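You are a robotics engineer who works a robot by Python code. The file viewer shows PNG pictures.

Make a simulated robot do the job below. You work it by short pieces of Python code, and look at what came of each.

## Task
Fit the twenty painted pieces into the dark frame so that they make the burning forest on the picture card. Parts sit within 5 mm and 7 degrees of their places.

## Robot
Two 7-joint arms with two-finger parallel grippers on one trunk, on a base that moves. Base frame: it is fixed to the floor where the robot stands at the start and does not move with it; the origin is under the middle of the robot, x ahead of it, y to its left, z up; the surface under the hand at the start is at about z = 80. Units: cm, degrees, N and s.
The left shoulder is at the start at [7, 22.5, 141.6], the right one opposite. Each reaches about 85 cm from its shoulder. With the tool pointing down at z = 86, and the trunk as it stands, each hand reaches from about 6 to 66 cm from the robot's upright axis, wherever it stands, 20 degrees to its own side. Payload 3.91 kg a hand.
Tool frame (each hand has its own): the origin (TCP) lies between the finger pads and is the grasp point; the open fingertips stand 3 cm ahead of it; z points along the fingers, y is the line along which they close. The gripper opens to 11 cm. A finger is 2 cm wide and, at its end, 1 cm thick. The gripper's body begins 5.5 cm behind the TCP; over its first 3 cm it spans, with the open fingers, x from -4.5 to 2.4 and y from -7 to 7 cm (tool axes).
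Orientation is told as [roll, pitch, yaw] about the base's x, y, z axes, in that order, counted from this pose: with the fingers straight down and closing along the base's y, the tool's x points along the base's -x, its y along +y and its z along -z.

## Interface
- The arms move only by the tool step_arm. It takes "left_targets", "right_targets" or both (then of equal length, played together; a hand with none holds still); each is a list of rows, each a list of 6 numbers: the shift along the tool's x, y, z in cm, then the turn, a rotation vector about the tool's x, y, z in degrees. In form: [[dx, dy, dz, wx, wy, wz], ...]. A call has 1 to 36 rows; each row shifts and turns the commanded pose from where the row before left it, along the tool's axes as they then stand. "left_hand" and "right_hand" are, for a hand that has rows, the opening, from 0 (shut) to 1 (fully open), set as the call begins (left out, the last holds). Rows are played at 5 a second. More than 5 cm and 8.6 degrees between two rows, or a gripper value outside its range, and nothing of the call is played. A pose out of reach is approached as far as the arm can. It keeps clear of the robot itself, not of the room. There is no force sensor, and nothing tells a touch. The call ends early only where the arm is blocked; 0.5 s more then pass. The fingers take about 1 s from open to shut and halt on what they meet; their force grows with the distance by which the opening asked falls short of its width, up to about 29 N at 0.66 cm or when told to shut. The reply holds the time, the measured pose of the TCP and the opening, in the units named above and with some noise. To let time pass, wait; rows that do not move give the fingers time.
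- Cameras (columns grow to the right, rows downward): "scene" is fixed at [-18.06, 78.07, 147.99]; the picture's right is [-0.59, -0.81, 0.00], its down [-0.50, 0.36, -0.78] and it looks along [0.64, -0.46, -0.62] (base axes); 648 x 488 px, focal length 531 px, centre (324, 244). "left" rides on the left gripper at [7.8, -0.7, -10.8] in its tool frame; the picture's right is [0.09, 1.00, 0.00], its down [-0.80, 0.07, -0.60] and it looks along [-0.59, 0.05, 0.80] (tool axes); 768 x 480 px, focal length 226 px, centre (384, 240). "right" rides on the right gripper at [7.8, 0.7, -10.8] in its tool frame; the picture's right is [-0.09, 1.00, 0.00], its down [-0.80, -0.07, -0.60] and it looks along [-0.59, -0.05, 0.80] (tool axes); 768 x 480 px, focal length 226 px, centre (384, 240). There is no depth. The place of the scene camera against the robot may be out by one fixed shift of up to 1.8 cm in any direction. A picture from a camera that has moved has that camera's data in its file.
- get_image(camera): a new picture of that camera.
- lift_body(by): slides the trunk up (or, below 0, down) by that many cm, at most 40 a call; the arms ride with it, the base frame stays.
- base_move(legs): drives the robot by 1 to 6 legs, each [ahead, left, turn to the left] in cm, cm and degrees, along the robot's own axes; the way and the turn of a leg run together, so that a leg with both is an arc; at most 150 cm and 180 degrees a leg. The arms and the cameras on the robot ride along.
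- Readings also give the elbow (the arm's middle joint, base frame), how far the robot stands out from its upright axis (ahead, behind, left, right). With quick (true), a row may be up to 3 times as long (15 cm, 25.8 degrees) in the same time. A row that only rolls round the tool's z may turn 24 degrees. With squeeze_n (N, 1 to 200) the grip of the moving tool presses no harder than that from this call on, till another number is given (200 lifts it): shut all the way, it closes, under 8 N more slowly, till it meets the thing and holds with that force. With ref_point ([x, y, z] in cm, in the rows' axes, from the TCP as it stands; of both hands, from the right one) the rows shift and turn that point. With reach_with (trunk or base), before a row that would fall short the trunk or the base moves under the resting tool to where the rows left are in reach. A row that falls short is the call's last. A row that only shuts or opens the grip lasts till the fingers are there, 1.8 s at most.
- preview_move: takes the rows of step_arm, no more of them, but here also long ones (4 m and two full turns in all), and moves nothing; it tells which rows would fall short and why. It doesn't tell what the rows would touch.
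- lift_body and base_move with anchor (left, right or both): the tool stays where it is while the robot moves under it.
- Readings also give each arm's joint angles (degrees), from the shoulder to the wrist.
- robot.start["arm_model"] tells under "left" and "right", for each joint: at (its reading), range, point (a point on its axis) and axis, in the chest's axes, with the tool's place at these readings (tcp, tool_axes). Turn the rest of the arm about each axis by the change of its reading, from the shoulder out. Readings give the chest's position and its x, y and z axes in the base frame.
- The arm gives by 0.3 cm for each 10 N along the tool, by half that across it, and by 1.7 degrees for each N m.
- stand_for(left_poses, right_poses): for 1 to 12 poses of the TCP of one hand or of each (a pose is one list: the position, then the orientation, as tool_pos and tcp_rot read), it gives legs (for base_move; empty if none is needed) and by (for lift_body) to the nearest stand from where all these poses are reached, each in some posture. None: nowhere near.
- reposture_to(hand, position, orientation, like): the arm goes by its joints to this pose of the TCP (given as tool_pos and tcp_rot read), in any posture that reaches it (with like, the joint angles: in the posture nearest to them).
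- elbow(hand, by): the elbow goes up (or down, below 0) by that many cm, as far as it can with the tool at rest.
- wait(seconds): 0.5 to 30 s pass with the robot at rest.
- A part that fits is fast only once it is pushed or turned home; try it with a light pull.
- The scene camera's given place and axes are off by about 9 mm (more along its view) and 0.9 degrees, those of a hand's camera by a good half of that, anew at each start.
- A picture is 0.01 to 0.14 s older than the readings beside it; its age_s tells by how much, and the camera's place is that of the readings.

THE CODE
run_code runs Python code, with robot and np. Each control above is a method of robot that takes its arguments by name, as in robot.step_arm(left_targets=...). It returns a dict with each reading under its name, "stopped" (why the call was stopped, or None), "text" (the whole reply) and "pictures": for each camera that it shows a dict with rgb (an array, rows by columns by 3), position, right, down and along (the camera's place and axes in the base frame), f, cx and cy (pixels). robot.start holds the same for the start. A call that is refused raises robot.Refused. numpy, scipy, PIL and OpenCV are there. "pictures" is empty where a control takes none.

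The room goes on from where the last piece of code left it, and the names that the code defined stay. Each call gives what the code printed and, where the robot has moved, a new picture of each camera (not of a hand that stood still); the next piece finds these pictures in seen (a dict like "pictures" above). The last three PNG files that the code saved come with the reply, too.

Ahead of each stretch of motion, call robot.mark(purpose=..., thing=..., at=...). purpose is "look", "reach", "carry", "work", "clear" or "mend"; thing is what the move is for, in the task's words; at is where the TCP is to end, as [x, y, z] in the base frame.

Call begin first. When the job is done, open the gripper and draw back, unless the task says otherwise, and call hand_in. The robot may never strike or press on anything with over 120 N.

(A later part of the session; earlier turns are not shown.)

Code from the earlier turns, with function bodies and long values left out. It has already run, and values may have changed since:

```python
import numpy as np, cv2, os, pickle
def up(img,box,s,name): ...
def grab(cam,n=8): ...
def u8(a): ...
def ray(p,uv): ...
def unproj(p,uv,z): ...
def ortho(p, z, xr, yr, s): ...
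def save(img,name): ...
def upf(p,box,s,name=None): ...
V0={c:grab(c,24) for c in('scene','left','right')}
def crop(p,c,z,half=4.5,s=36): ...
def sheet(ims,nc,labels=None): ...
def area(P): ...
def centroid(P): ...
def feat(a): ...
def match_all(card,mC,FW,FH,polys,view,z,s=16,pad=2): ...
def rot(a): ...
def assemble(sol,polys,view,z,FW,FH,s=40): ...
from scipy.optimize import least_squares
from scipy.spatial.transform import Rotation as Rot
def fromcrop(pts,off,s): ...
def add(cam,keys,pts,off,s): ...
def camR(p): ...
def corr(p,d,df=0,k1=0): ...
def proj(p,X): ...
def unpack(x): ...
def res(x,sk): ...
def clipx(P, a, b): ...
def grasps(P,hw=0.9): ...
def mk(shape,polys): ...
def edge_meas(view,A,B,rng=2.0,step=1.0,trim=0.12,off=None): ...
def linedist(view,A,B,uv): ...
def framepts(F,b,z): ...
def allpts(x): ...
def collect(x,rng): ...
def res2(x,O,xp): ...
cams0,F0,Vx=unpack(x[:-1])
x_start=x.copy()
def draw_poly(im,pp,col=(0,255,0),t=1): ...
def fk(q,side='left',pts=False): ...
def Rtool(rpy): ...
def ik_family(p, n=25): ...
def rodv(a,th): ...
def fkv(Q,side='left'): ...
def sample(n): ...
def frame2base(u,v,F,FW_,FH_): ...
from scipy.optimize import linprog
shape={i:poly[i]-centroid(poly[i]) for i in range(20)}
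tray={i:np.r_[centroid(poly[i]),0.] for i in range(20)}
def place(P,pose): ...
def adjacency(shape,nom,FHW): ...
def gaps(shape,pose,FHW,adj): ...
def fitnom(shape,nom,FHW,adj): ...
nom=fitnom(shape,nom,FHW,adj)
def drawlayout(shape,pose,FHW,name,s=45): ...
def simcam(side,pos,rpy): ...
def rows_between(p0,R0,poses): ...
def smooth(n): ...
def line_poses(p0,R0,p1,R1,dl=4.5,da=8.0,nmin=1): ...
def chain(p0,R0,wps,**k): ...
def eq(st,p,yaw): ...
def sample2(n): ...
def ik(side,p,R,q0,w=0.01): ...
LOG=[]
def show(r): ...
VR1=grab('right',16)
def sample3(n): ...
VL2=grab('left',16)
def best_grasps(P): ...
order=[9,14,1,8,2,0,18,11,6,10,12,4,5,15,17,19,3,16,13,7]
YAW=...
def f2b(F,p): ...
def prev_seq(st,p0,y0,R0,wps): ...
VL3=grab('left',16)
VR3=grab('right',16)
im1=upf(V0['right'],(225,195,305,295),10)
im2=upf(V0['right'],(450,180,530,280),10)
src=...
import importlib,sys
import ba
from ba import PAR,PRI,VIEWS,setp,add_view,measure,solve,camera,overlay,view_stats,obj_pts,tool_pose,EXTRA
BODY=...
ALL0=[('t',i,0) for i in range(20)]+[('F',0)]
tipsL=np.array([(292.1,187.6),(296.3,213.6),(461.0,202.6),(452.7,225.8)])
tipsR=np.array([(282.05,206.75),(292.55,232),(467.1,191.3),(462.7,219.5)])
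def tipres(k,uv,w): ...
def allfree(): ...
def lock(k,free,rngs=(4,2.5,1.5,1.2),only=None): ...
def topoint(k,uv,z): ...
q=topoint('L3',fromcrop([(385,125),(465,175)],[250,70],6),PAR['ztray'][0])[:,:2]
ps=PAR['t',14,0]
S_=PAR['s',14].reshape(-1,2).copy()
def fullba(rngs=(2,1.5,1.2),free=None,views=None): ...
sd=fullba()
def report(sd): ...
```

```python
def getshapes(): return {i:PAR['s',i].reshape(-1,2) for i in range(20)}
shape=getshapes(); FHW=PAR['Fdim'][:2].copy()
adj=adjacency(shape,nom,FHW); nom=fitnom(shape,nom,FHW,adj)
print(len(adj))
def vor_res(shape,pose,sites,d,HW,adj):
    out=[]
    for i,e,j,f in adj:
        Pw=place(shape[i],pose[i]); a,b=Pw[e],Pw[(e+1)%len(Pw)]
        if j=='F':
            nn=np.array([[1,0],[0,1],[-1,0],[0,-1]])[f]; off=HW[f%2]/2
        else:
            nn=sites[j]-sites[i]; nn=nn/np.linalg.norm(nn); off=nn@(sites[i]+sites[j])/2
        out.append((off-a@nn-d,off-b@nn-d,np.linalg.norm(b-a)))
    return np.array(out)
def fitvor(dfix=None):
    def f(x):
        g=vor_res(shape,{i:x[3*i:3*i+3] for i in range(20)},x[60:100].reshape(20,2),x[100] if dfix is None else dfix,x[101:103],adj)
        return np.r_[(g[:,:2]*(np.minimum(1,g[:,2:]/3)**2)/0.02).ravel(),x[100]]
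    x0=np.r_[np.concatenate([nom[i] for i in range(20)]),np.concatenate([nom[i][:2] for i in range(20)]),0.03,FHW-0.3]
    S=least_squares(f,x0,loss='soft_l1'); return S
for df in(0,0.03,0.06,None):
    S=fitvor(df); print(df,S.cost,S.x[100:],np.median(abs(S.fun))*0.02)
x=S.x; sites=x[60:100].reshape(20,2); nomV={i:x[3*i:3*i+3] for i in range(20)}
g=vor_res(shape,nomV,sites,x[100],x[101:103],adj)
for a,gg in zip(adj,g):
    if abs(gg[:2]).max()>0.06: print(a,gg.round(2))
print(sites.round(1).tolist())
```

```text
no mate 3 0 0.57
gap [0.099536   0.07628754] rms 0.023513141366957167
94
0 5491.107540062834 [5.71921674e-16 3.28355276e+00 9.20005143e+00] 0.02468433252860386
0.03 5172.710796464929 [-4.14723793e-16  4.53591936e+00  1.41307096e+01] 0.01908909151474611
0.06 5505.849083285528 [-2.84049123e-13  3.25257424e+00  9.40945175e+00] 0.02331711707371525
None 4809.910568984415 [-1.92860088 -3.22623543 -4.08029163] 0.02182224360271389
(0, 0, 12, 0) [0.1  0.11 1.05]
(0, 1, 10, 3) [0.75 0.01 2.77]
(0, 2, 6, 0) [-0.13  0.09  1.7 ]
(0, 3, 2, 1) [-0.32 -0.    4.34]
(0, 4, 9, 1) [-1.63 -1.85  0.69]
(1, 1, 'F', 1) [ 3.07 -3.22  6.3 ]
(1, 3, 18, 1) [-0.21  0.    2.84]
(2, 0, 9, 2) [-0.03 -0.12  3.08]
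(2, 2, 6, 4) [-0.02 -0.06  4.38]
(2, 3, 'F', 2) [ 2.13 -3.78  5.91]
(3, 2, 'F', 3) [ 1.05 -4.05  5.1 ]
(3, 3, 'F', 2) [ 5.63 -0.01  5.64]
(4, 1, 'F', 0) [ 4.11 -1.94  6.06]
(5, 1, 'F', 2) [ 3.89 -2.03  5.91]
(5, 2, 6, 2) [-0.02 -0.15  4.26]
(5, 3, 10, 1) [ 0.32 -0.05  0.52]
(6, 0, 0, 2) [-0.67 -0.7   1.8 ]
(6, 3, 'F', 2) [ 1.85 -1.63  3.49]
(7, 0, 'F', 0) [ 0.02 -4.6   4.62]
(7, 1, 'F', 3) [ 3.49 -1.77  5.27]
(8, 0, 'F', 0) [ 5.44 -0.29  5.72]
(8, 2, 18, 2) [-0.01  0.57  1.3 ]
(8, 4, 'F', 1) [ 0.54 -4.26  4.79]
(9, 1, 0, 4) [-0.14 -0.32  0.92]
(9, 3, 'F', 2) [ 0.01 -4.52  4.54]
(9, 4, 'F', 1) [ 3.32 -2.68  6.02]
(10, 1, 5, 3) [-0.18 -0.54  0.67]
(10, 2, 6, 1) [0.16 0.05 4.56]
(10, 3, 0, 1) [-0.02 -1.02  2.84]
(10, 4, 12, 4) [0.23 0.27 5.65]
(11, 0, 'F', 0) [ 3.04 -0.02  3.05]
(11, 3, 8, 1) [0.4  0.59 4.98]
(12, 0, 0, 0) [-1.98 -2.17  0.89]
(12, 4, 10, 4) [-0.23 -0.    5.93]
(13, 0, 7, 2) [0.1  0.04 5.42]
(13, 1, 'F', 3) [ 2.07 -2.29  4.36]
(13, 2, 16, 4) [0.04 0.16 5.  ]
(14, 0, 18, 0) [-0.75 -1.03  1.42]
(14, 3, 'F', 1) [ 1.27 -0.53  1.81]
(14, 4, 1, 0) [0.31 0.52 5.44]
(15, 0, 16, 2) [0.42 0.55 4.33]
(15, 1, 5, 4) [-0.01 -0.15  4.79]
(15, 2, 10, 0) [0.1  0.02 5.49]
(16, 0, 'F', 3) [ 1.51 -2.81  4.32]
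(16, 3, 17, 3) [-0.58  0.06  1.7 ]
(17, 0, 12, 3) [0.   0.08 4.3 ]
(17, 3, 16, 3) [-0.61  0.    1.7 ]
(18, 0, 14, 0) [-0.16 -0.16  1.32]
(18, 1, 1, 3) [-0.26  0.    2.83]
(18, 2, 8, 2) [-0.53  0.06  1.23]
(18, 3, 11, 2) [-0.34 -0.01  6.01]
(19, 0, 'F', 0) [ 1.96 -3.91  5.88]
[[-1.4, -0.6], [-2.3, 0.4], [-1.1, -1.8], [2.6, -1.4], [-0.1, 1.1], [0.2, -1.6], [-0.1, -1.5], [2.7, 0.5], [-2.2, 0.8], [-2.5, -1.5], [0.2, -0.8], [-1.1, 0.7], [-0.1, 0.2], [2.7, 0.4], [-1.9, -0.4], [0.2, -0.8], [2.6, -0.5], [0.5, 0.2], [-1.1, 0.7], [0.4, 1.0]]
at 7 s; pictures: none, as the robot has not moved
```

```python
WN=np.array([[0,1],[-1,0],[0,-1],[1,0]])
def vor_res(shape,pose,sites,d,HW,adj):
    out=[]
    for i,e,j,f in adj:
        Pw=place(shape[i],pose[i]); a,b=Pw[e],Pw[(e+1)%len(Pw)]
        if j=='F': nn=WN[f]; off=HW[1-f%2]/2
        else:
            nn=sites[j]-sites[i]; nn=nn/np.linalg.norm(nn); off=nn@(sites[i]+sites[j])/2
        out.append((off-a@nn-d,off-b@nn-d,np.linalg.norm(b-a)))
    return np.array(out)
def fitvor(dfix=None):
    def f(x):
        g=vor_res(shape,{i:x[3*i:3*i+3] for i in range(20)},x[60:100].reshape(20,2),x[100] if dfix is None else dfix,x[101:103],adj)
        return np.r_[(g[:,:2]*(np.minimum(1,g[:,2:]/3)**2)/0.015).ravel(),x[100]]
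    x0=np.r_[np.concatenate([nom[i] for i in range(20)]),np.concatenate([nom[i][:2] for i in range(20)]),0.03,FHW-0.1]
    return least_squares(f,x0,loss='cauchy')
for df in(0,0.03,0.06,0.09,None):
    S=fitvor(df); print(df,S.cost,S.x[100:],np.median(abs(S.fun))*0.015)
x=S.x; sites=x[60:100].reshape(20,2); nomV={i:x[3*i:3*i+3] for i in range(20)}
g=vor_res(shape,nomV,sites,x[100],x[101:103],adj)
for a,gg in zip(adj,g):
    if abs(gg[:2]).max()>0.05: print(a,gg.round(2))
print(sites.round(1).tolist())
```

```text
0 49.72388953574588 [2.75516361e-22 2.54285911e+01 1.90590575e+01] 0.00416943772605638
0.03 48.239350278716685 [-6.52894716e-20  2.57468218e+01  1.92943406e+01] 0.0036705128360552675
0.06 48.213911017428444 [6.45968881e-20 2.60208175e+01 1.95403552e+01] 0.0038808274955220434
0.09 47.801366422762655 [2.38108280e-20 2.63049305e+01 1.97879532e+01] 0.00434761470500597
None 48.16874294334281 [ 0.04322012 25.88072554 19.40074149] 0.003921569806865158
(0, 0, 12, 0) [-0.03  0.08  1.05]
(0, 2, 6, 0) [-0.05 -0.06  1.7 ]
(0, 4, 9, 1) [ 0.12 -0.17  0.69]
(1, 2, 8, 3) [ 0.19 -0.    4.64]
(1, 3, 18, 1) [0.   0.05 2.84]
(2, 0, 9, 2) [-0.    0.07  3.08]
(2, 1, 0, 3) [ 0.06 -0.01  4.29]
(5, 3, 10, 1) [-0.01 -0.11  0.52]
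(6, 0, 0, 2) [ 0.06 -0.13  1.8 ]
(6, 2, 5, 2) [ 0.07 -0.01  4.25]
(8, 0, 'F', 0) [-0.06  0.01  5.72]
(9, 1, 0, 4) [ 0.15 -0.12  0.92]
(10, 3, 0, 1) [ 0.   -0.07  2.84]
(11, 2, 18, 3) [0.07 0.   5.67]
(11, 3, 8, 1) [0.06 0.09 4.98]
(12, 1, 18, 4) [0.   0.15 5.6 ]
(12, 3, 17, 0) [ 0.01 -0.19  4.63]
(14, 0, 18, 0) [ 0.29 -0.07  1.42]
(15, 1, 5, 4) [ 0.01 -0.17  4.79]
(15, 3, 17, 4) [0.   0.12 4.52]
(16, 0, 'F', 3) [-0.09  0.01  4.32]
(16, 2, 15, 0) [ 0.   -0.05  4.01]
(16, 3, 17, 3) [0.01 0.11 1.7 ]
(17, 2, 13, 3) [-0.01 -0.11  4.29]
(18, 2, 8, 2) [ 0.05 -0.06  1.23]
[[-5.8, -3.5], [-11.3, 1.8], [-4.6, -8.2], [9.9, -7.7], [-0.6, 8.2], [4.3, -8.1], [-1.2, -7.2], [10.4, 6.8], [-9.9, 6.7], [-11.4, -7.2], [0.5, -2.2], [-5.0, 6.3], [-0.3, 1.3], [10.1, 2.2], [-9.2, -2.6], [4.5, -2.2], [9.6, -1.6], [5.4, 1.7], [-4.9, 3.2], [5.0, 8.0]]
at 7 s; pictures: none, as the robot has not moved
```

```python
S=fitvor(0.055); x=S.x; sites=x[60:100].reshape(20,2); nomV={i:x[3*i:3*i+3] for i in range(20)}; INS=0.055
setp('sites',sites.ravel()); setp('tile',x[101:103])
def hplane(i,j,sites,HW):
    if j>=20: nn=WN[j-20].astype(float); return nn,HW[1-(j-20)%2]/2-INS
    nn=sites[j]-sites[i]; nn=nn/np.linalg.norm(nn); return nn,nn@(sites[i]+sites[j])/2-INS
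def cell(i,sites,HW):
    P=[(np.array(p,float)*30,-1) for p in([1,1],[1,-1],[-1,-1],[-1,1])]   # (vertex, label of edge starting there)
    for j in range(24):
        if j==i: continue
        nn,o=hplane(i,j,sites,HW); Q=[]
        for (a,la),(b,lb) in zip(P,P[1:]+P[:1]):
            da,db=a@nn-o,b@nn-o
            if da<=0: Q.append((a,la))
            if da<=0<db: Q.append((a+(b-a)*da/(da-db),j))
            if db<=0<da: Q.append((a+(b-a)*da/(da-db),la))
        P=Q
    return np.array([p for p,_ in P]),[l for _,l in P]
LAB={};CEN={}
def cellv(i):
    s=PAR['sites'].reshape(20,2); L=LAB[i]; hp=[hplane(i,j,s,PAR['tile']) for j in L]
    return np.array([np.linalg.solve([hp[e-1][0],hp[e][0]],[hp[e-1][1],hp[e][1]]) for e in range(len(L))])
OLD={k:v.copy() for k,v in PAR.items()}
for i in range(20):
    P,L=cell(i,sites,PAR['tile']); ln=np.linalg.norm(np.roll(P,-1,0)-P,axis=1)
    LAB[i]=[l for l,a in zip(L,ln) if a>0.12]; P=cellv(i); CEN[i]=centroid(P)
    print(i,L,ln.round(2))
    # new piece axes = frame axes at the nominal place
    t=PAR['t',i,0]; n_=nomV[i]; th=t[2]-n_[2]
    c=t[:2]+rot(th)@(CEN[i]-n_[:2])
    PAR['t',i,0]=np.r_[c,(th+180)%360-180]; setp(('s',i),(P-CEN[i]).ravel()); PRI.pop(('s',i),None)
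    EXTRA.append(([('s',i),'sites','tile'],(lambda i=i:(PAR['s',i]-(cellv(i)-CEN[i]).ravel())/0.004)))
sd=fullba((1.5,1.2,1.0)); report(sd); print(PAR['tile'],sd['tile'])
def piece_sheet(k,ids,name,half=4,s=37.5,nc=5):
    ims=[]
    for o in ids:
        c=camera(k); X=obj_pts(o); m=len(X)//2; cc=X[:m].mean(0)
        im=np.ascontiguousarray(u8(crop(c,cc,cc[2],half,s)))
        draw_poly(im,np.stack([(cc[1]+half-X[:m,1])*s,(cc[0]+half-X[:m,0])*s],1)); ims.append(im)
    save(sheet(ims,nc,[o[1] for o in ids]),name)
piece_sheet('L0',ALL0[:20],'a.png'); save(overlay('L3',(110,0,530,290),3.5),'b.png')
```

```text
0 [2, 9, 14, 18, 12, 10, 6] [4.38 0.73 6.07 2.93 0.92 2.89 1.81]
1 [8, 18, 14, 21] [4.71 2.82 5.71 6.49]
2 [9, 0, 6, 22] [3.11 4.34 4.36 5.9 ]
3 [22, 5, 15, 16, 23] [5.63 4.47 0.53 5.53 5.1 ]
4 [19, 12, 18, 11, 20] [4.74 3.65 0.1  5.3  6.05]
5 [6, 10, 15, 3, 22] [4.24 0.67 4.39 4.44 5.91]
6 [2, 0, 10, 5, 22] [4.42 1.78 4.54 4.24 3.47]
7 [13, 17, 19, 20, 23] [5.44 0.34 4.8  4.62 5.27]
8 [1, 21, 20, 11, 18] [4.73 4.74 5.72 5.02 1.22]
9 [21, 14, 0, 2, 22] [6.01 5.11 0.76 3.14 4.53]
10 [0, 12, 15, 5, 6] [2.84 5.58 5.12 0.65 4.57]
11 [8, 20, 4, 18] [4.98 3.15 5.28 5.77]
12 [0, 18, 4, 19, 17, 15, 10] [0.89 5.49 3.67 0.26 4.35 0.2  5.65]
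13 [16, 17, 7, 23] [4.99 4.07 5.4  4.36]
14 [1, 18, 0, 9, 21] [5.78 1.24 6.04 5.11 1.79]
15 [3, 5, 10, 12, 17, 16] [0.53 4.38 5.14 0.19 4.37 4.08]
16 [3, 15, 17, 13, 23] [5.51 4.08 1.54 5.02 4.33]
17 [12, 19, 7, 13, 16, 15] [4.3  4.79 0.35 4.13 1.54 4.37]
18 [0, 14, 1, 8, 11, 4, 12] [2.94 1.28 2.86 1.22 5.86 0.07 5.48]
19 [4, 20, 7, 17, 12] [4.76 5.89 4.76 4.81 0.26]
('he', 'scene') [-1.312 -0.004 -0.562 -0.311 -0.252 -0.623 -0.    -0.571 -0.032] [0.123 0.076 0.144 0.092 0.09  0.043 0.    0.703 0.825]
('he', 'left') [ 0.44   0.107  0.444 -0.411  0.111 -0.311 -0.    -0.384 -0.256] [0.036 0.031 0.014 0.115 0.116 0.05  0.    0.154 0.182]
('he', 'right') [ 0.415 -0.274  1.782  0.033  0.383  0.166 -0.    -0.826 -0.344] [0.034 0.029 0.012 0.116 0.114 0.046 0.    0.181 0.254]
T [1.63] [0.005]
ztray [82.193] [0.059]
zrim [82.284] [0.059]
ztab [80.498] [0.061]
Fdim [25.982 19.491  1.967  0.946] [0.037 0.027 0.004 0.005]
('F', 0) [51.906  2.71  13.454] [0.047 0.044 0.065]
pad [0.948] [0.004]
L0 vs cam [-0.16 -0.09  0.08  0.03 -0.02 -0.11] vs reading [ 0.06 -0.19  0.05] [ 0.15 -0.01 -0.11] 475 0.12
R0 vs cam [ 0.02 -0.03 -0.    0.11  0.09 -0.04] vs reading [ 0.02 -0.01 -0.  ] [ 0.1   0.11 -0.02] 444 0.09
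L2 vs cam [-0.    0.07 -0.03  0.02 -0.12 -0.32] vs reading [0.08 0.06 0.09] [ 0.05 -0.19 -0.03] 315 0.09
L3 vs cam [ 0.03 -0.01 -0.04  0.14  0.05 -0.15] vs reading [0.17 0.12 0.08] [ 0.16 -0.12 -0.1 ] 283 0.12
R1 vs cam [ 0.04 -0.04  0.    0.09 -0.05 -0.05] vs reading [-0.07 -0.   -0.07] [ 0.19  0.11 -0.08] 360 0.08
R3 vs cam [ 0.06  0.09 -0.01  0.03  0.11  0.05] vs reading [-0.08 -0.04 -0.13] [ 0.02  0.25 -0.16] 190 0.07
[26.04000459 19.4898733 ] [0.04155703 0.03105981]
at 7 s; pictures: a.png, b.png
```

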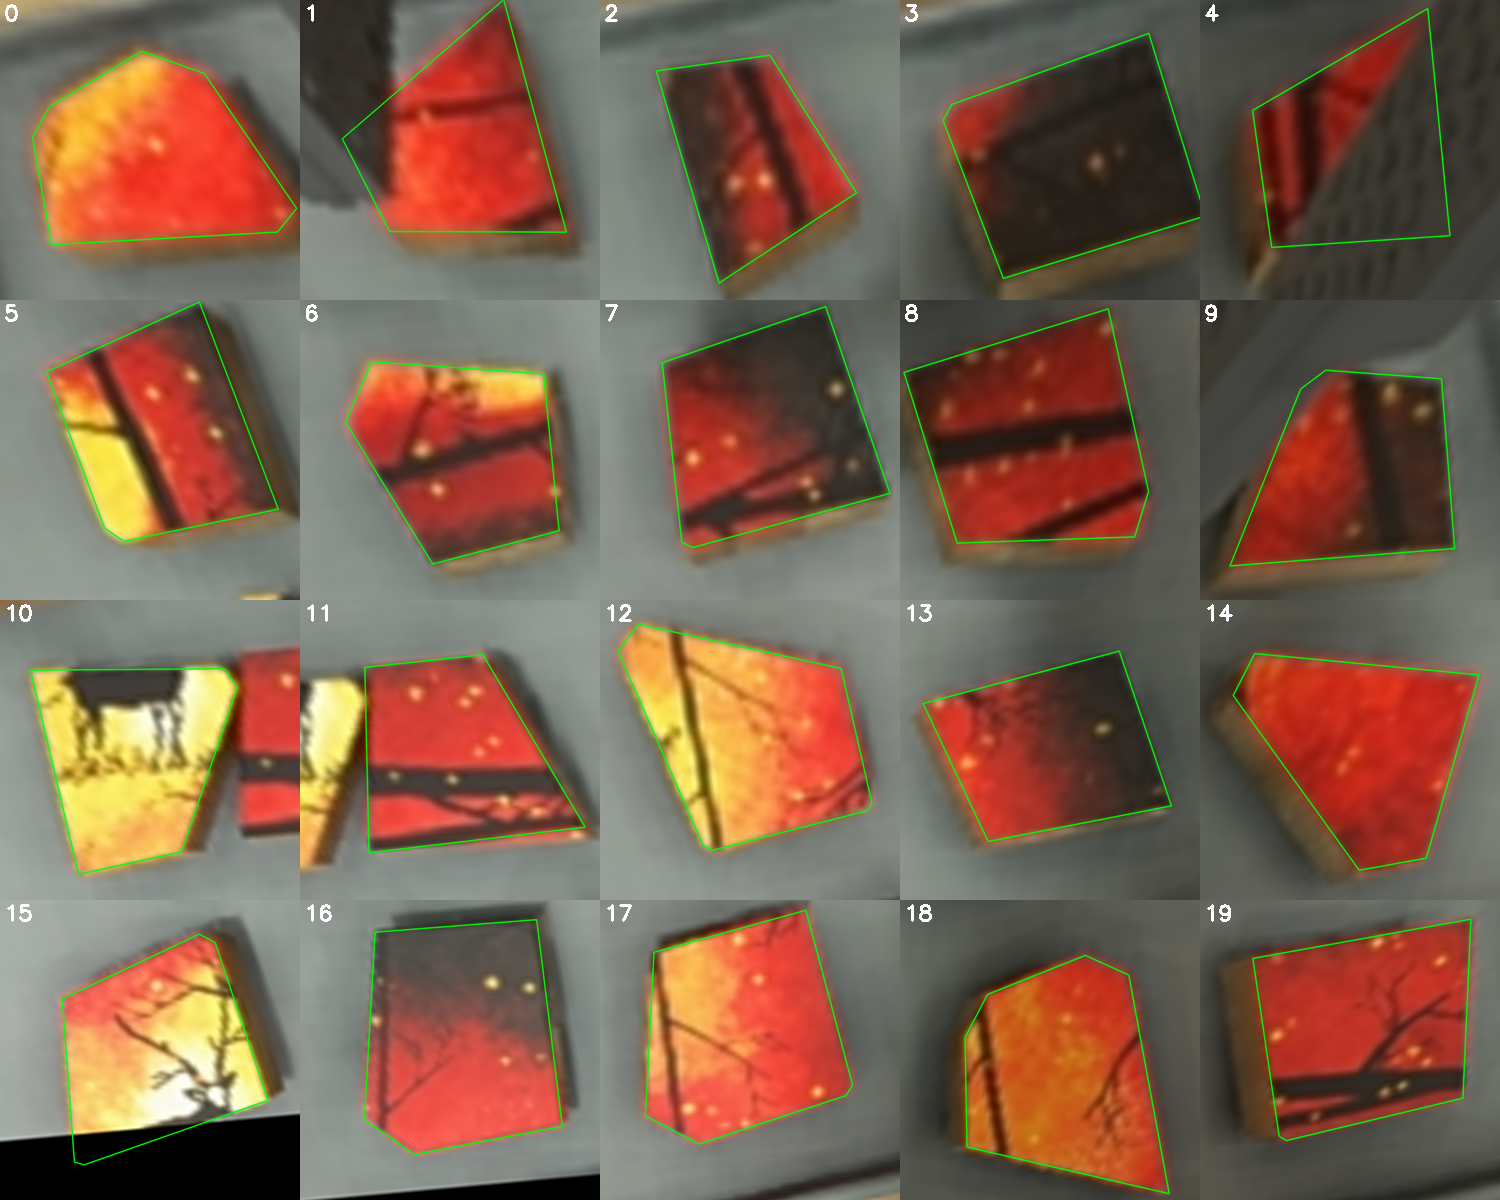

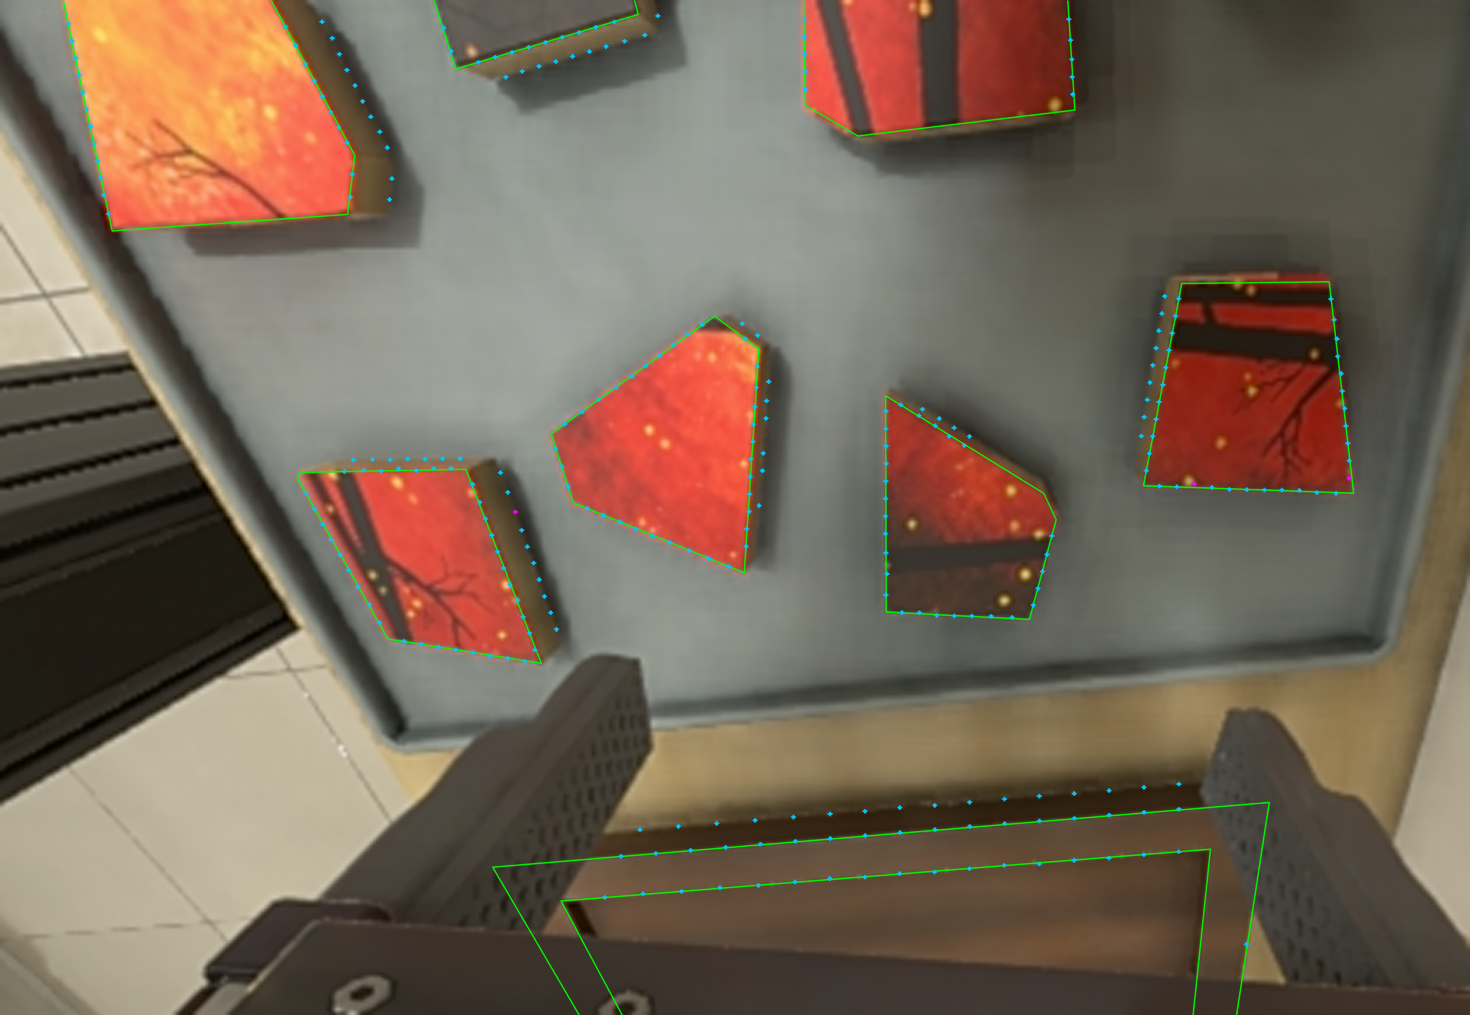

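```python
SKIP={4:[12],11:[18],15:[5],17:[15],16:[13],19:[17]}
_measure=ba.measure
def measure(k,rng=1.5,only=None,clear=2.6):
    _measure(k,rng,only,clear)
    v=VIEWS[k]
    for o in list(v['meas']):
        if o[0]=='F' or o[1] not in SKIP: continue
        c=camera(k,tool=o[0]=='h'); X=obj_pts(o)
        if c['f']/np.linalg.norm(X.mean(0)-c['position'])>10: continue
        M=v['meas'][o]; M=M[~np.isin(M[:,0],[LAB[o[1]].index(l) for l in SKIP[o[1]]])]
        if len(M): v['meas'][o]=M
        else: del v['meas'][o]
sd=fullba((2,1.5,1.2,1.0)); report(sd); print(PAR['tile'],sd['tile'])
piece_sheet('L0',ALL0[:20],'a.png'); piece_sheet('S0',ALL0[:20],'b.png'); save(overlay('L3',(110,0,530,290),3.5),'c.png')
```

```text
('he', 'scene') [-1.319 -0.002 -0.536 -0.299 -0.253 -0.626 -0.    -0.67  -0.094] [0.124 0.077 0.144 0.093 0.091 0.043 0.    0.709 0.841]
('he', 'left') [ 0.448  0.103  0.444 -0.401  0.122 -0.312 -0.    -0.23  -0.36 ] [0.036 0.031 0.014 0.116 0.116 0.05  0.    0.158 0.194]
('he', 'right') [ 0.413 -0.275  1.783  0.05   0.382  0.165 -0.    -0.859 -0.431] [0.034 0.03  0.012 0.116 0.114 0.046 0.    0.182 0.256]
T [1.628] [0.005]
ztray [82.202] [0.059]
zrim [82.297] [0.059]
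ztab [80.514] [0.061]
Fdim [25.979 19.487  1.967  0.945] [0.037 0.027 0.004 0.005]
('F', 0) [51.898  2.707 13.458] [0.047 0.044 0.065]
pad [0.948] [0.004]
L0 vs cam [-0.15 -0.08  0.07  0.02  0.01 -0.12] vs reading [ 0.07 -0.18  0.05] [ 0.14  0.02 -0.12] 451 0.13
R0 vs cam [ 0.02 -0.03  0.01  0.1   0.11 -0.04] vs reading [ 0.02 -0.01  0.  ] [ 0.09  0.12 -0.02] 443 0.09
L2 vs cam [-0.    0.06 -0.05  0.03 -0.14 -0.31] vs reading [0.08 0.05 0.08] [ 0.07 -0.21 -0.02] 309 0.1
L3 vs cam [ 0.03 -0.01 -0.04  0.11  0.06 -0.13] vs reading [0.18 0.13 0.08] [ 0.13 -0.1  -0.09] 277 0.13
R1 vs cam [ 0.04 -0.04  0.01  0.09 -0.05 -0.05] vs reading [-0.07 -0.   -0.07] [ 0.19  0.1  -0.08] 353 0.08
R3 vs cam [ 0.06  0.1  -0.01  0.03  0.11  0.05] vs reading [-0.08 -0.04 -0.13] [ 0.03  0.25 -0.15] 190 0.07
[26.01168946 19.48666063] [0.04170206 0.03246192]
at 7 s; pictures: a.png, b.png, c.png
```

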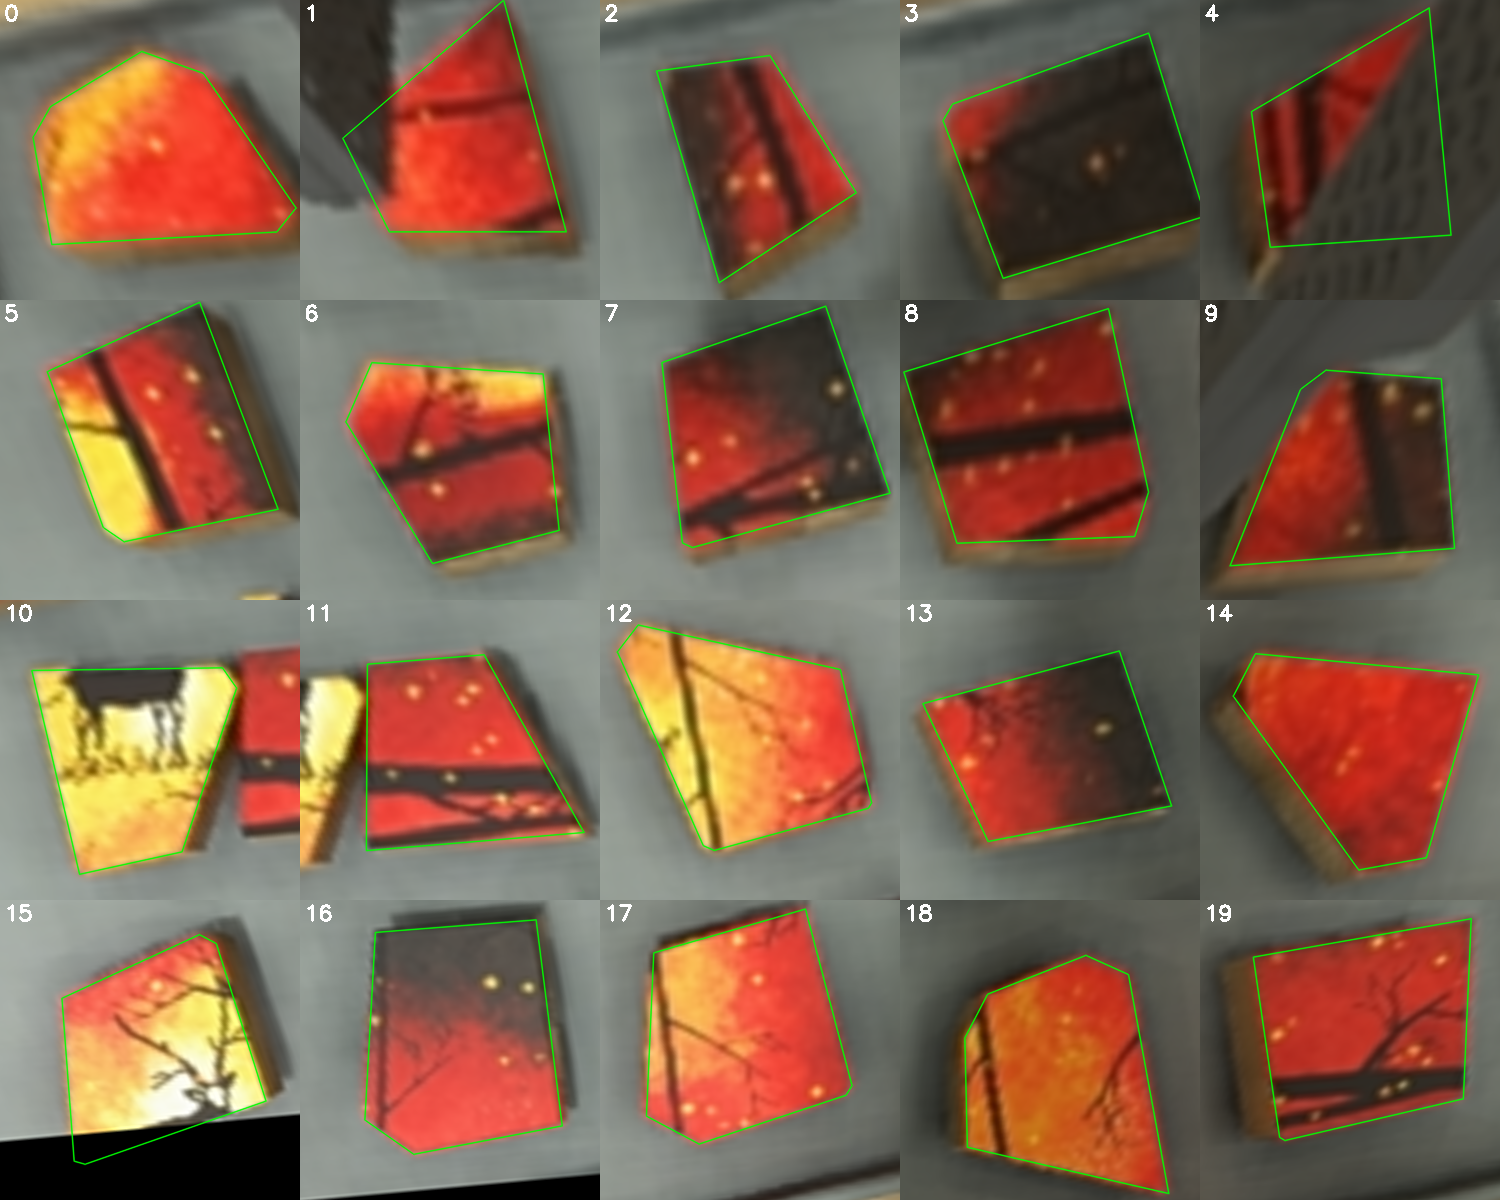

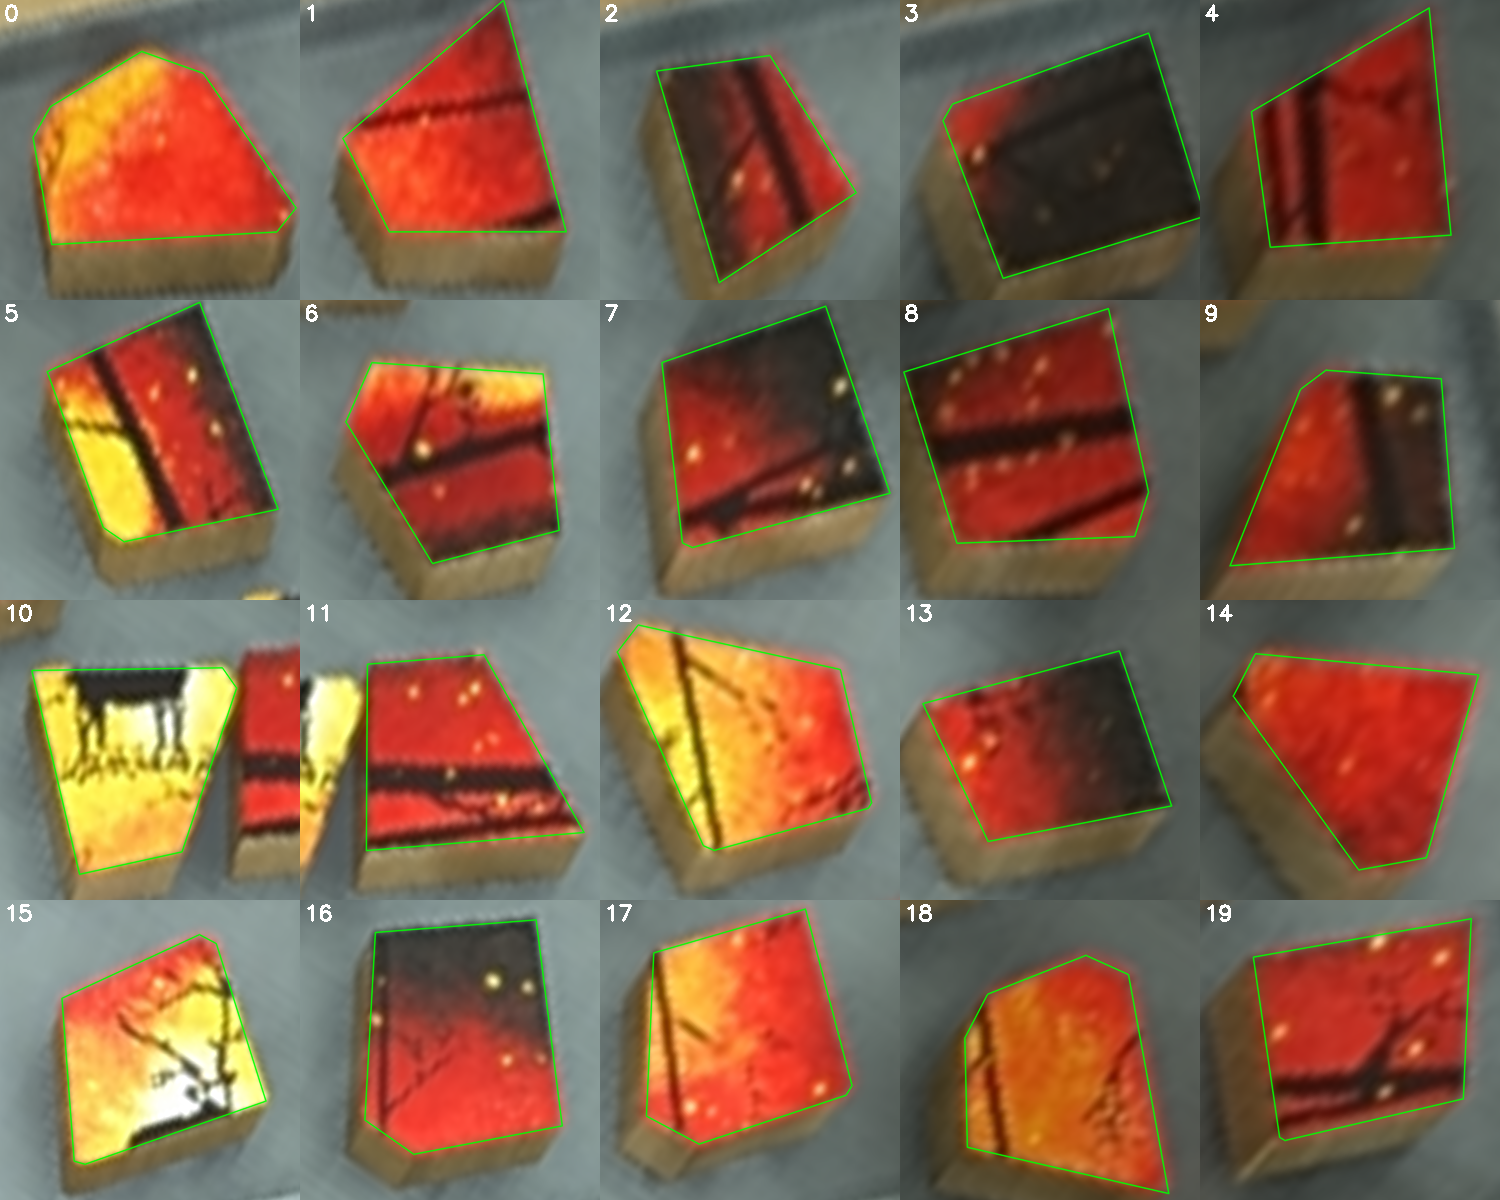

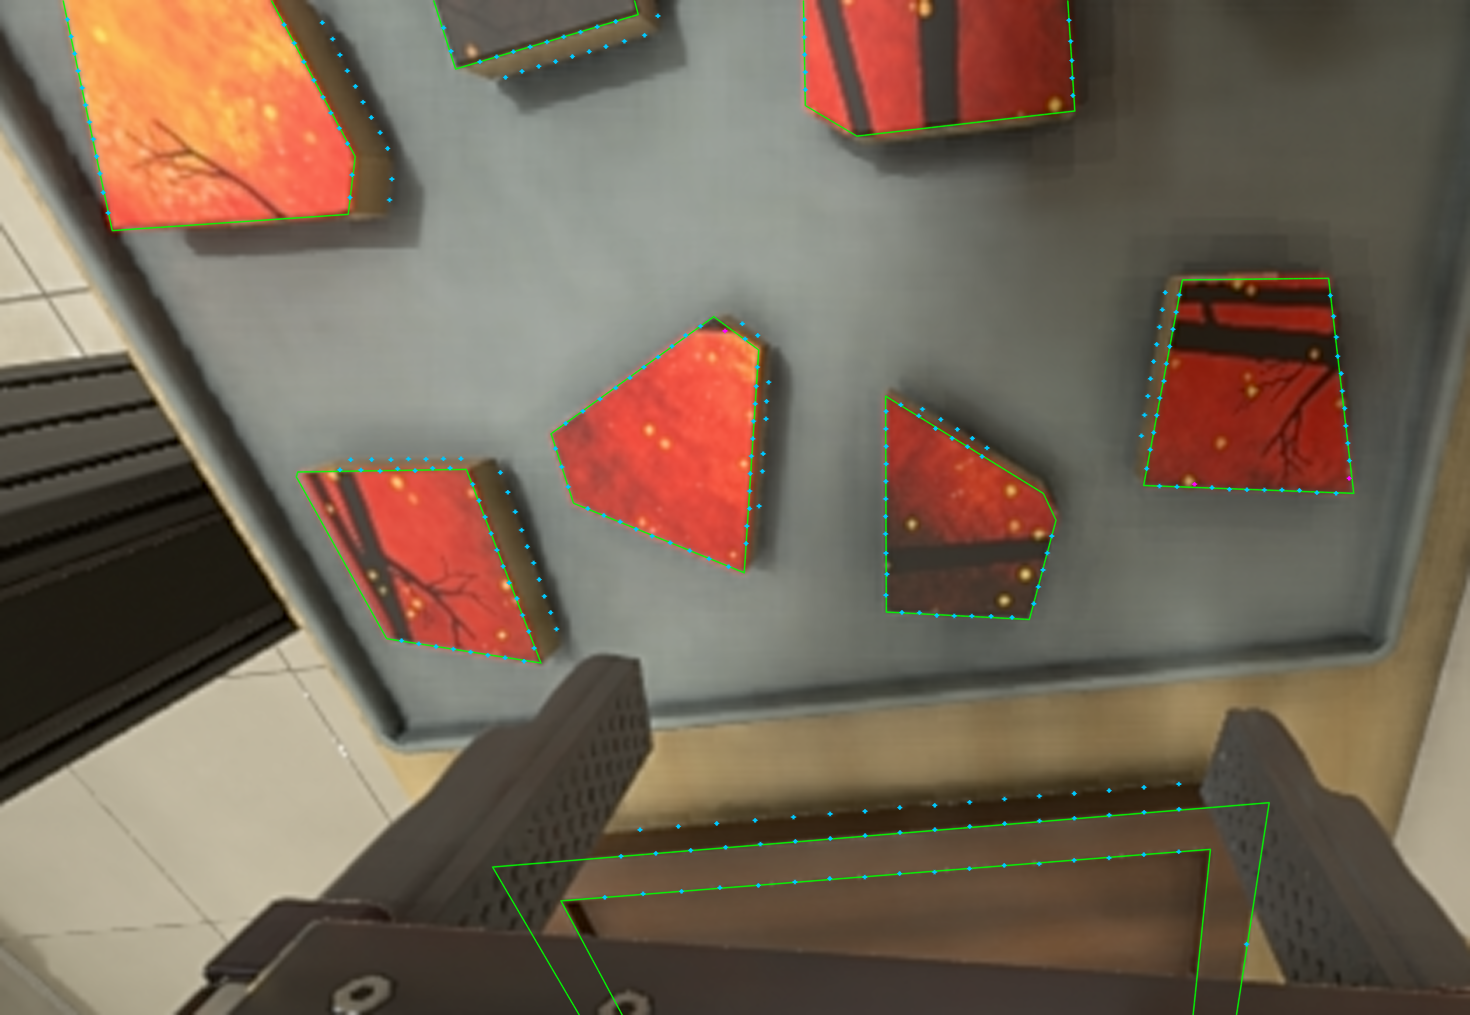

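```python
def shp(i): return PAR['s',i].reshape(-1,2)
def nomc(i): return CEN[i]
def pair_gaps(i,pi,j,pj):
    """gaps (cm) at the two ends of the seam between piece i and j (j>=20: wall); poses in frame coordinates"""
    A=place(shp(i),pi)
    if j>=20:
        nn=WN[j-20]; e=LAB[i].index(j); off=PAR['Fdim'][1-(j-20)%2]/2
        return off-A[[e,(e+1)%len(A)]]@nn
    B=place(shp(j),pj); e=LAB[i].index(j); f=LAB[j].index(i)
    c,d=B[f],B[(f+1)%len(B)]; t=(d-c)/np.linalg.norm(d-c)
    return (A[[e,(e+1)%len(A)]]-c)@np.array([-t[1],t[0]])
def nbrs(i): return [j for j in LAB[i] if j>=20 or i in LAB[j]]
def lin(i,j,pj=None):
    pi=np.r_[CEN[i],0]; pj=None if j>=20 else (np.r_[CEN[j],0] if pj is None else pj)
    g0=pair_gaps(i,pi,j,pj); I=np.eye(3)*1e-3
    Ji=np.array([(pair_gaps(i,pi+d,j,pj)-g0)/1e-3 for d in I]).T
    Jj=None if j>=20 else np.array([(pair_gaps(i,pi,j,pj+d)-g0)/1e-3 for d in I]).T
    return g0,Ji,Jj
def plan_pack(todo,placed,g0=0.03,cmax=0.16,dmax=0.3):
    """placed: {i: pose in frame coords}. returns final and insertion poses and the insertion clearance"""
    n=len(todo); ix={i:k for k,i in enumerate(todo)}; N=n*13+1   # per piece: final3, ins3, c, |final|3, |ins-final|3
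    A=[];b=[]; cost=np.zeros(N); cost[-1]=-10
    def row(d,rhs): 
        r=np.zeros(N)
        for k,v in d: r[k]+=v
        A.append(r); b.append(rhs)
    for k,i in enumerate(todo):
        o=13*k; cost[o+6]=-1; cost[o+7:o+10]=[.02,.02,.05]; cost[o+10:o+13]=[.01,.01,.05]
        row([(N-1,1),(o+6,-1)],0)
        for m in range(3):
            for s in(1,-1): row([(o+m,s),(o+7+m,-1)],0); row([(o+3+m,s),(o+m,-s),(o+10+m,-1)],0)
        for a in range(0,360,30): row([(o,np.cos(np.radians(a))),(o+1,np.sin(np.radians(a)))],dmax)
        for j in nbrs(i):
            if j<20 and j not in placed and not(j in ix and ix[j]<k): continue
            g,Ji,Jj=lin(i,j,placed.get(j))
            for e in range(2):
                oj=[] if j not in ix else [(13*ix[j]+m,-Jj[e,m]) for m in range(3)]
                row([(o+m,-Ji[e,m]) for m in range(3)]+oj,g[e]-g0)
                row([(o+3+m,-Ji[e,m]) for m in range(3)]+oj+[(o+6,1)],g[e])
    bd=[]
    for i in todo: bd+=[(None,None),(None,None),(-2,2),(None,None),(None,None),(-3,3),(None,cmax)]+[(0,None)]*6
    R=linprog(cost,np.array(A),b,bounds=bd+[(None,cmax)])
    if R.x is None: return None
    return {i:dict(fin=np.r_[CEN[i],0]+R.x[13*k:13*k+3],ins=np.r_[CEN[i],0]+R.x[13*k+3:13*k+6],c=R.x[13*k+6]) for k,i in enumerate(todo)}
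for g0 in(0.02,0.04,0.06):
    pl=plan_pack(order,{},g0,cmax=0.2); print(g0,[(i,round(pl[i]['c']*10,2)) for i in order])
pl=plan_pack(order,{},0.03,cmax=0.2)
for i in order: print(i,((pl[i]['fin']-np.r_[CEN[i],0])*[10,10,1]).round(2),((pl[i]['ins']-pl[i]['fin'])*[10,10,1]).round(2),round(pl[i]['c']*10,2))
```

```text
0.02 [(9, np.float64(2.0)), (14, np.float64(2.0)), (1, np.float64(2.0)), (8, np.float64(2.0)), (2, np.float64(2.0)), (0, np.float64(2.0)), (18, np.float64(2.0)), (11, np.float64(1.61)), (6, np.float64(2.0)), (10, np.float64(2.0)), (12, np.float64(2.0)), (4, np.float64(1.39)), (5, np.float64(2.0)), (15, np.float64(2.0)), (17, np.float64(2.0)), (19, np.float64(1.39)), (3, np.float64(1.39)), (16, np.float64(1.57)), (13, np.float64(2.0)), (7, np.float64(1.87))]
0.04 [(9, np.float64(2.0)), (14, np.float64(2.0)), (1, np.float64(2.0)), (8, np.float64(2.0)), (2, np.float64(2.0)), (0, np.float64(2.0)), (18, np.float64(2.0)), (11, np.float64(1.39)), (6, np.float64(2.0)), (10, np.float64(2.0)), (12, np.float64(2.0)), (4, np.float64(1.21)), (5, np.float64(2.0)), (15, np.float64(2.0)), (17, np.float64(2.0)), (19, np.float64(1.21)), (3, np.float64(1.21)), (16, np.float64(1.39)), (13, np.float64(2.0)), (7, np.float64(1.57))]
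0.06 [(9, np.float64(2.0)), (14, np.float64(2.0)), (1, np.float64(2.0)), (8, np.float64(2.0)), (2, np.float64(2.0)), (0, np.float64(2.0)), (18, np.float64(2.0)), (11, np.float64(1.17)), (6, np.float64(2.0)), (10, np.float64(2.0)), (12, np.float64(2.0)), (4, np.float64(1.04)), (5, np.float64(2.0)), (15, np.float64(2.0)), (17, np.float64(2.0)), (19, np.float64(1.04)), (3, np.float64(1.04)), (16, np.float64(1.15)), (13, np.float64(2.0)), (7, np.float64(1.23))]
9 [-0.09 -0.25  0.  ] [1.7 1.7 0. ] 2.0
14 [ 0.09 -1.24  0.  ] [1.53 1.14 0.  ] 2.0
1 [-0.08 -2.21  0.  ] [1.7 2.7 0. ] 2.0
8 [-0.08  0.    0.  ] [ 1.7  -1.45  0.  ] 2.0
2 [ 0.58 -0.25  0.  ] [0.5 1.7 0. ] 2.0
0 [-0.35 -1.33  0.  ] [2.02 2.33 0.  ] 2.0
18 [-1.06 -1.35  0.  ] [1.71 0.82 0.  ] 2.0
11 [-1.07 -2.15  0.  ] [1.31 1.2  0.  ] 1.5
6 [-0.25  0.    0.  ] [3.25 1.45 0.  ] 2.0
10 [-1.44 -0.07  0.  ] [1.54 0.92 0.  ] 2.0
12 [-1.75 -0.96  0.  ] [2.89 2.42 0.  ] 2.0
4 [-1.87  0.    0.  ] [ 0.37 -0.74  0.  ] 1.3
5 [-1.06  0.    0.  ] [3.38 1.45 0.  ] 2.0
15 [-2.23 -0.25  0.  ] [2.82 1.13 0.  ] 2.0
17 [-2.54 -0.99  0.  ] [1.6  1.35 0.  ] 2.0
19 [-1.75  0.    0.  ] [ 0.05 -0.75  0.  ] 1.3
3 [ 0.   -0.26  0.  ] [-0.91  1.    0.  ] 1.3
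16 [-0.33 -1.08  0.  ] [-0.79  1.17  0.  ] 1.5
13 [ 0.   -1.93  0.  ] [-1.62  1.93  0.  ] 2.0
7 [0. 0. 0.] [-1.36 -1.19  0.  ] 1.75
at 7 s; pictures: none, as the robot has not moved
```

```python
import inspect
ST=dict(objs=list(ALL0),w=11.0,n=3,held=None,F=('F',0),ver={})
ST['p'],ST['R']=tool_pose('L3'); ST['yaw']=-87.9
def yaw_of(R,near):
    y=np.degrees(np.arctan2(-R[1,0],-R[0,0])); return y+360*np.round((near-y)/360)
def Ry(y): return Rtool([0,0,y])
def move(poses,hand=None,squeeze=None,quiet=False,force=False):
    """poses: list of (p,yaw[,R]); played from the pose as last measured"""
    PR=[(np.array(q[0],float),q[2] if len(q)>2 else Ry(q[1])) for q in poses]
    rows=rows_between(ST['p'],ST['R'],PR)
    assert len(rows)<=36,len(rows)
    for w in rows: assert np.linalg.norm(w[:3])<4.95 and np.linalg.norm(w[3:])<8.55,w
    if np.abs(rows).max()>1e-6:
        t=robot.preview_move(left_targets=rows)['text']
        if 'every row is in reach' not in t and not force: raise RuntimeError(t)
    kw={}
    if hand is not None: kw['left_hand']=float(hand/11.0)
    if squeeze is not None: kw['squeeze_n']=squeeze
    r=robot.step_arm(left_targets=rows,**kw); LOG.append({k:v for k,v in r.items() if k!='pictures'})
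    ST['p'],ST['R']=PR[-1]; ST['yaw']=yaw_of(ST['R'],poses[-1][1]); ST['w']=r['left_gripper_width']; ST['aim']=PR[-1]
    if not quiet or r['stopped']: print('  t',r['time_s'],'rows',len(rows),'stop',r['stopped'],'pos',r['left_tool_pos'],r['left_tcp_rot'],'w',r['left_gripper_width'],'q',r['left_joint angles'],'chest',r['chest position'][2])
    if r['stopped']: raise RuntimeError(r['text'])
    return r
def grip(hand,squeeze=None): return move([(ST['p'],ST['yaw'],ST['R'])],hand=hand,squeeze=squeeze)
def ease(t): return t*t*(3-2*t)
def arch(p1,y1,zc,up=2,down=2):
    p0,y0=ST['p'],ST['yaw']; p1=np.array(p1,float); L=np.linalg.norm(p1[:2]-p0[:2]); A=abs(y1-y0)
    m=max(L/4.3,A/8.2); n=max(3,int(np.ceil(m+3)))
    vel=np.minimum(1,np.minimum(np.arange(1,n+1),np.arange(n,0,-1))/4.); 
    while vel.max()/vel.sum()*m>1: n+=1; vel=np.minimum(1,np.minimum(np.arange(1,n+1),np.arange(n,0,-1))/4.)
    h=np.r_[np.zeros(up),np.cumsum(vel)/vel.sum(),np.ones(down)]; N=len(h); out=[]
    for k in range(N):
        a=ease(min(1,(k+1)/(up+2.))); b=ease(np.clip((k+1-(N-down-2.))/(down+2.),0,1))
        z=(p0[2]+(zc-p0[2])*a)*(1-b)+p1[2]*b
        out.append((np.r_[p0[:2]+(p1[:2]-p0[:2])*h[k],z],y0+(y1-y0)*h[k]))
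    return out
def straight(p1,y1,n):
    p0,y0=ST['p'],ST['yaw']; return [(p0+(np.array(p1)-p0)*t,y0+(y1-y0)*t) for t in smooth(n)]
def look(n=6,free=(),rngs=(4,2.5,1.5,1.2),pre=None,quiet=False):
    ST['n']+=1; k='L%d'%ST['n']; v=grab('left',n); v['occ']=BODY['left']; v['rd']=LOG[-1]
    add_view(k,v,ST['objs'],ST['w'],sig=(.15,.15,.12,.25,.25,.3))
    if pre: pre(k)
    lock(k,[('v',k)]+list(free),rngs)
    ST['k']=k; sync(k,quiet); return k
def sync(k,quiet=False):
    ST['p'],ST['R']=tool_pose(k); ST['yaw']=yaw_of(ST['R'],ST['yaw']); v=VIEWS[k]
    r_=np.concatenate([ba.edge_res(camera(k,tool=o[0]=='h'),obj_pts(o),M) for o,M in v['meas'].items()])
    if not quiet:
        a=ST.get('aim',(ST['p'],ST['R']))
        print(' ',k,'pose',ST['p'].round(3),'yaw %.2f'%ST['yaw'],'err vs aim mm',((ST['p']-a[0])*10).round(2),np.degrees(Rot.from_matrix(ST['R']@a[1].T).as_rotvec()).round(2),'| vs cam',PAR['v',k].round(2),'vs rd',(ST['p']-v['rd']['left_tool_pos']).round(2),'n',len(r_),'med %.2f'%np.median(abs(r_)))
def cur(kind,i): return [o for o in ST['objs'] if o[0]==kind and o[1]==i][0]
def grasp_plan(i,yaw_hint):
    """grasp centre and hand direction in the piece's own axes"""
    P=shp(i); th=PAR[cur('t',i)][2]
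    c=[(abs((g['ang']+th-yaw_hint+90)%180-90),sc,k,g) for sc,k,g in best_grasps(P)]; _,sc,kind,g=min(c,key=lambda a:a[0])
    ang=g['ang']; x0=g['x0']
    E=np.roll(P,-1,0)-P; ea=np.degrees(np.arctan2(E[:,1],E[:,0]))
    if kind=='edge':
        d=np.array([(a-ang)%360-180 if np.linalg.norm(e)>2.5 else 999 for a,e in zip(ea,E)]); ang+=d[abs(d).argmin()]/2
    c0=centroid(P); Q=(P-c0)@rot(ang); s=clipx(Q,x0-.95,x0+.95)
    w=np.ptp(s[:,1]); ctr=c0+rot(ang)@[x0,(s[:,1].max()+s[:,1].min())/2]
    ang+=180*np.round((yaw_hint-th-ang)/180)
    return dict(ctr=ctr,ang=ang,w=w,kind=kind,sl=g['sl'],x0=x0)
DEPTH=0.55
def grasp_pose(i,G):
    t=PAR[cur('t',i)]; return np.r_[place(G['ctr'],t),PAR['ztray'][0]+3-DEPTH],G['ang']+t[2]
GP={i:grasp_plan(i,YAW[i][0]) for i in order}
for i in order:
    p,y=grasp_pose(i,GP[i]); print(i,GP[i]['kind'],round(GP[i]['sl']),round(GP[i]['x0'],1),'w',round(GP[i]['w'],2),p.round(1),round(y),YAW[i])
p,y=grasp_pose(9,GP[9])
robot.mark(purpose='reach',thing='painted piece for the near right corner',at=[float(v) for v in p])
move(straight(p+[0,0,2.2],y,5),hand=GP[9]['w']+1.5)
k=look(); save(overlay(k,(170,60,600,300),3.5),'a.png')
```

```text
9 vert 0 0.5 w 5.0 [51.5 26.  84.7] -86 (-90, -81)
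14 vert 0 0.2 w 5.48 [42.3 26.5 84.7] -95 (-96, -93)
1 vert 0 0.6 w 5.77 [51.  61.6 84.7] -49 (-50, -141)
8 edge 5 0.0 w 5.56 [49.1 37.2 84.7] -165 (-165, -77)
2 vert 0 0.8 w 5.64 [53.7 53.4 84.7] -57 (-58, -241)
0 vert 0 0.1 w 5.01 [49.4 73.8 84.7] -87 (-87, -93)
18 edge 9 0.0 w 4.97 [32.8 33.  84.7] 6 (5, -173)
11 edge 0 0.0 w 4.95 [34.9 59.5 84.7] -85 (-86, 13)
6 vert 0 0.6 w 5.15 [44.3 58.6 84.7] -149 (-149, -62)
10 vert 0 -1.4 w 5.45 [34.  66.1 84.7] -89 (-84, -72)
12 vert 0 -0.2 w 5.43 [36.8 48.4 84.7] -102 (-103, -282)
4 edge 2 0.0 w 4.97 [58.6 30.3 84.7] 7 (4, -168)
5 edge 1 0.0 w 4.52 [41.1 69.6 84.7] -160 (-160, -168)
15 edge 6 0.0 w 4.65 [24.7 63.1 84.7] -68 (-69, -75)
17 edge 2 0.0 w 5.19 [30.  43.7 84.7] -73 (-73, -251)
19 edge 3 0.0 w 4.87 [35.1 22.5 84.7] -78 (-79, 14)
3 edge 4 0.0 w 5.86 [56.4 41.2 84.7] -161 (-158, -72)
16 edge 6 0.0 w 5.91 [27.4 54.7 84.7] -82 (-83, -74)
13 edge 7 0.0 w 5.25 [40.3 37.2 84.7] -158 (-159, -74)
7 edge 4 0.0 w 5.17 [46.4 47.6 84.7] -73 (-73, 12)
  t 8.7 rows 5 stop None pos [51.2, 26.0, 86.92] [-0.1, 0.0, -85.6] w 6.46 q [17.1, 59.3, -53.9, 96.0, -58.6, -32.4, 38.0] chest 141.39
  L4 pose [51.291 25.999 86.971] yaw -85.69 err vs aim mm [-1.75 -0.5   1.2 ] [-0.02 -0.04 -0.13] | vs cam [-0.07  0.06  0.04 -0.06 -0.03 -0.13] vs rd [ 0.09 -0.    0.05] n 289 med 0.16
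at 9 s; pictures: scene, left, a.png
```

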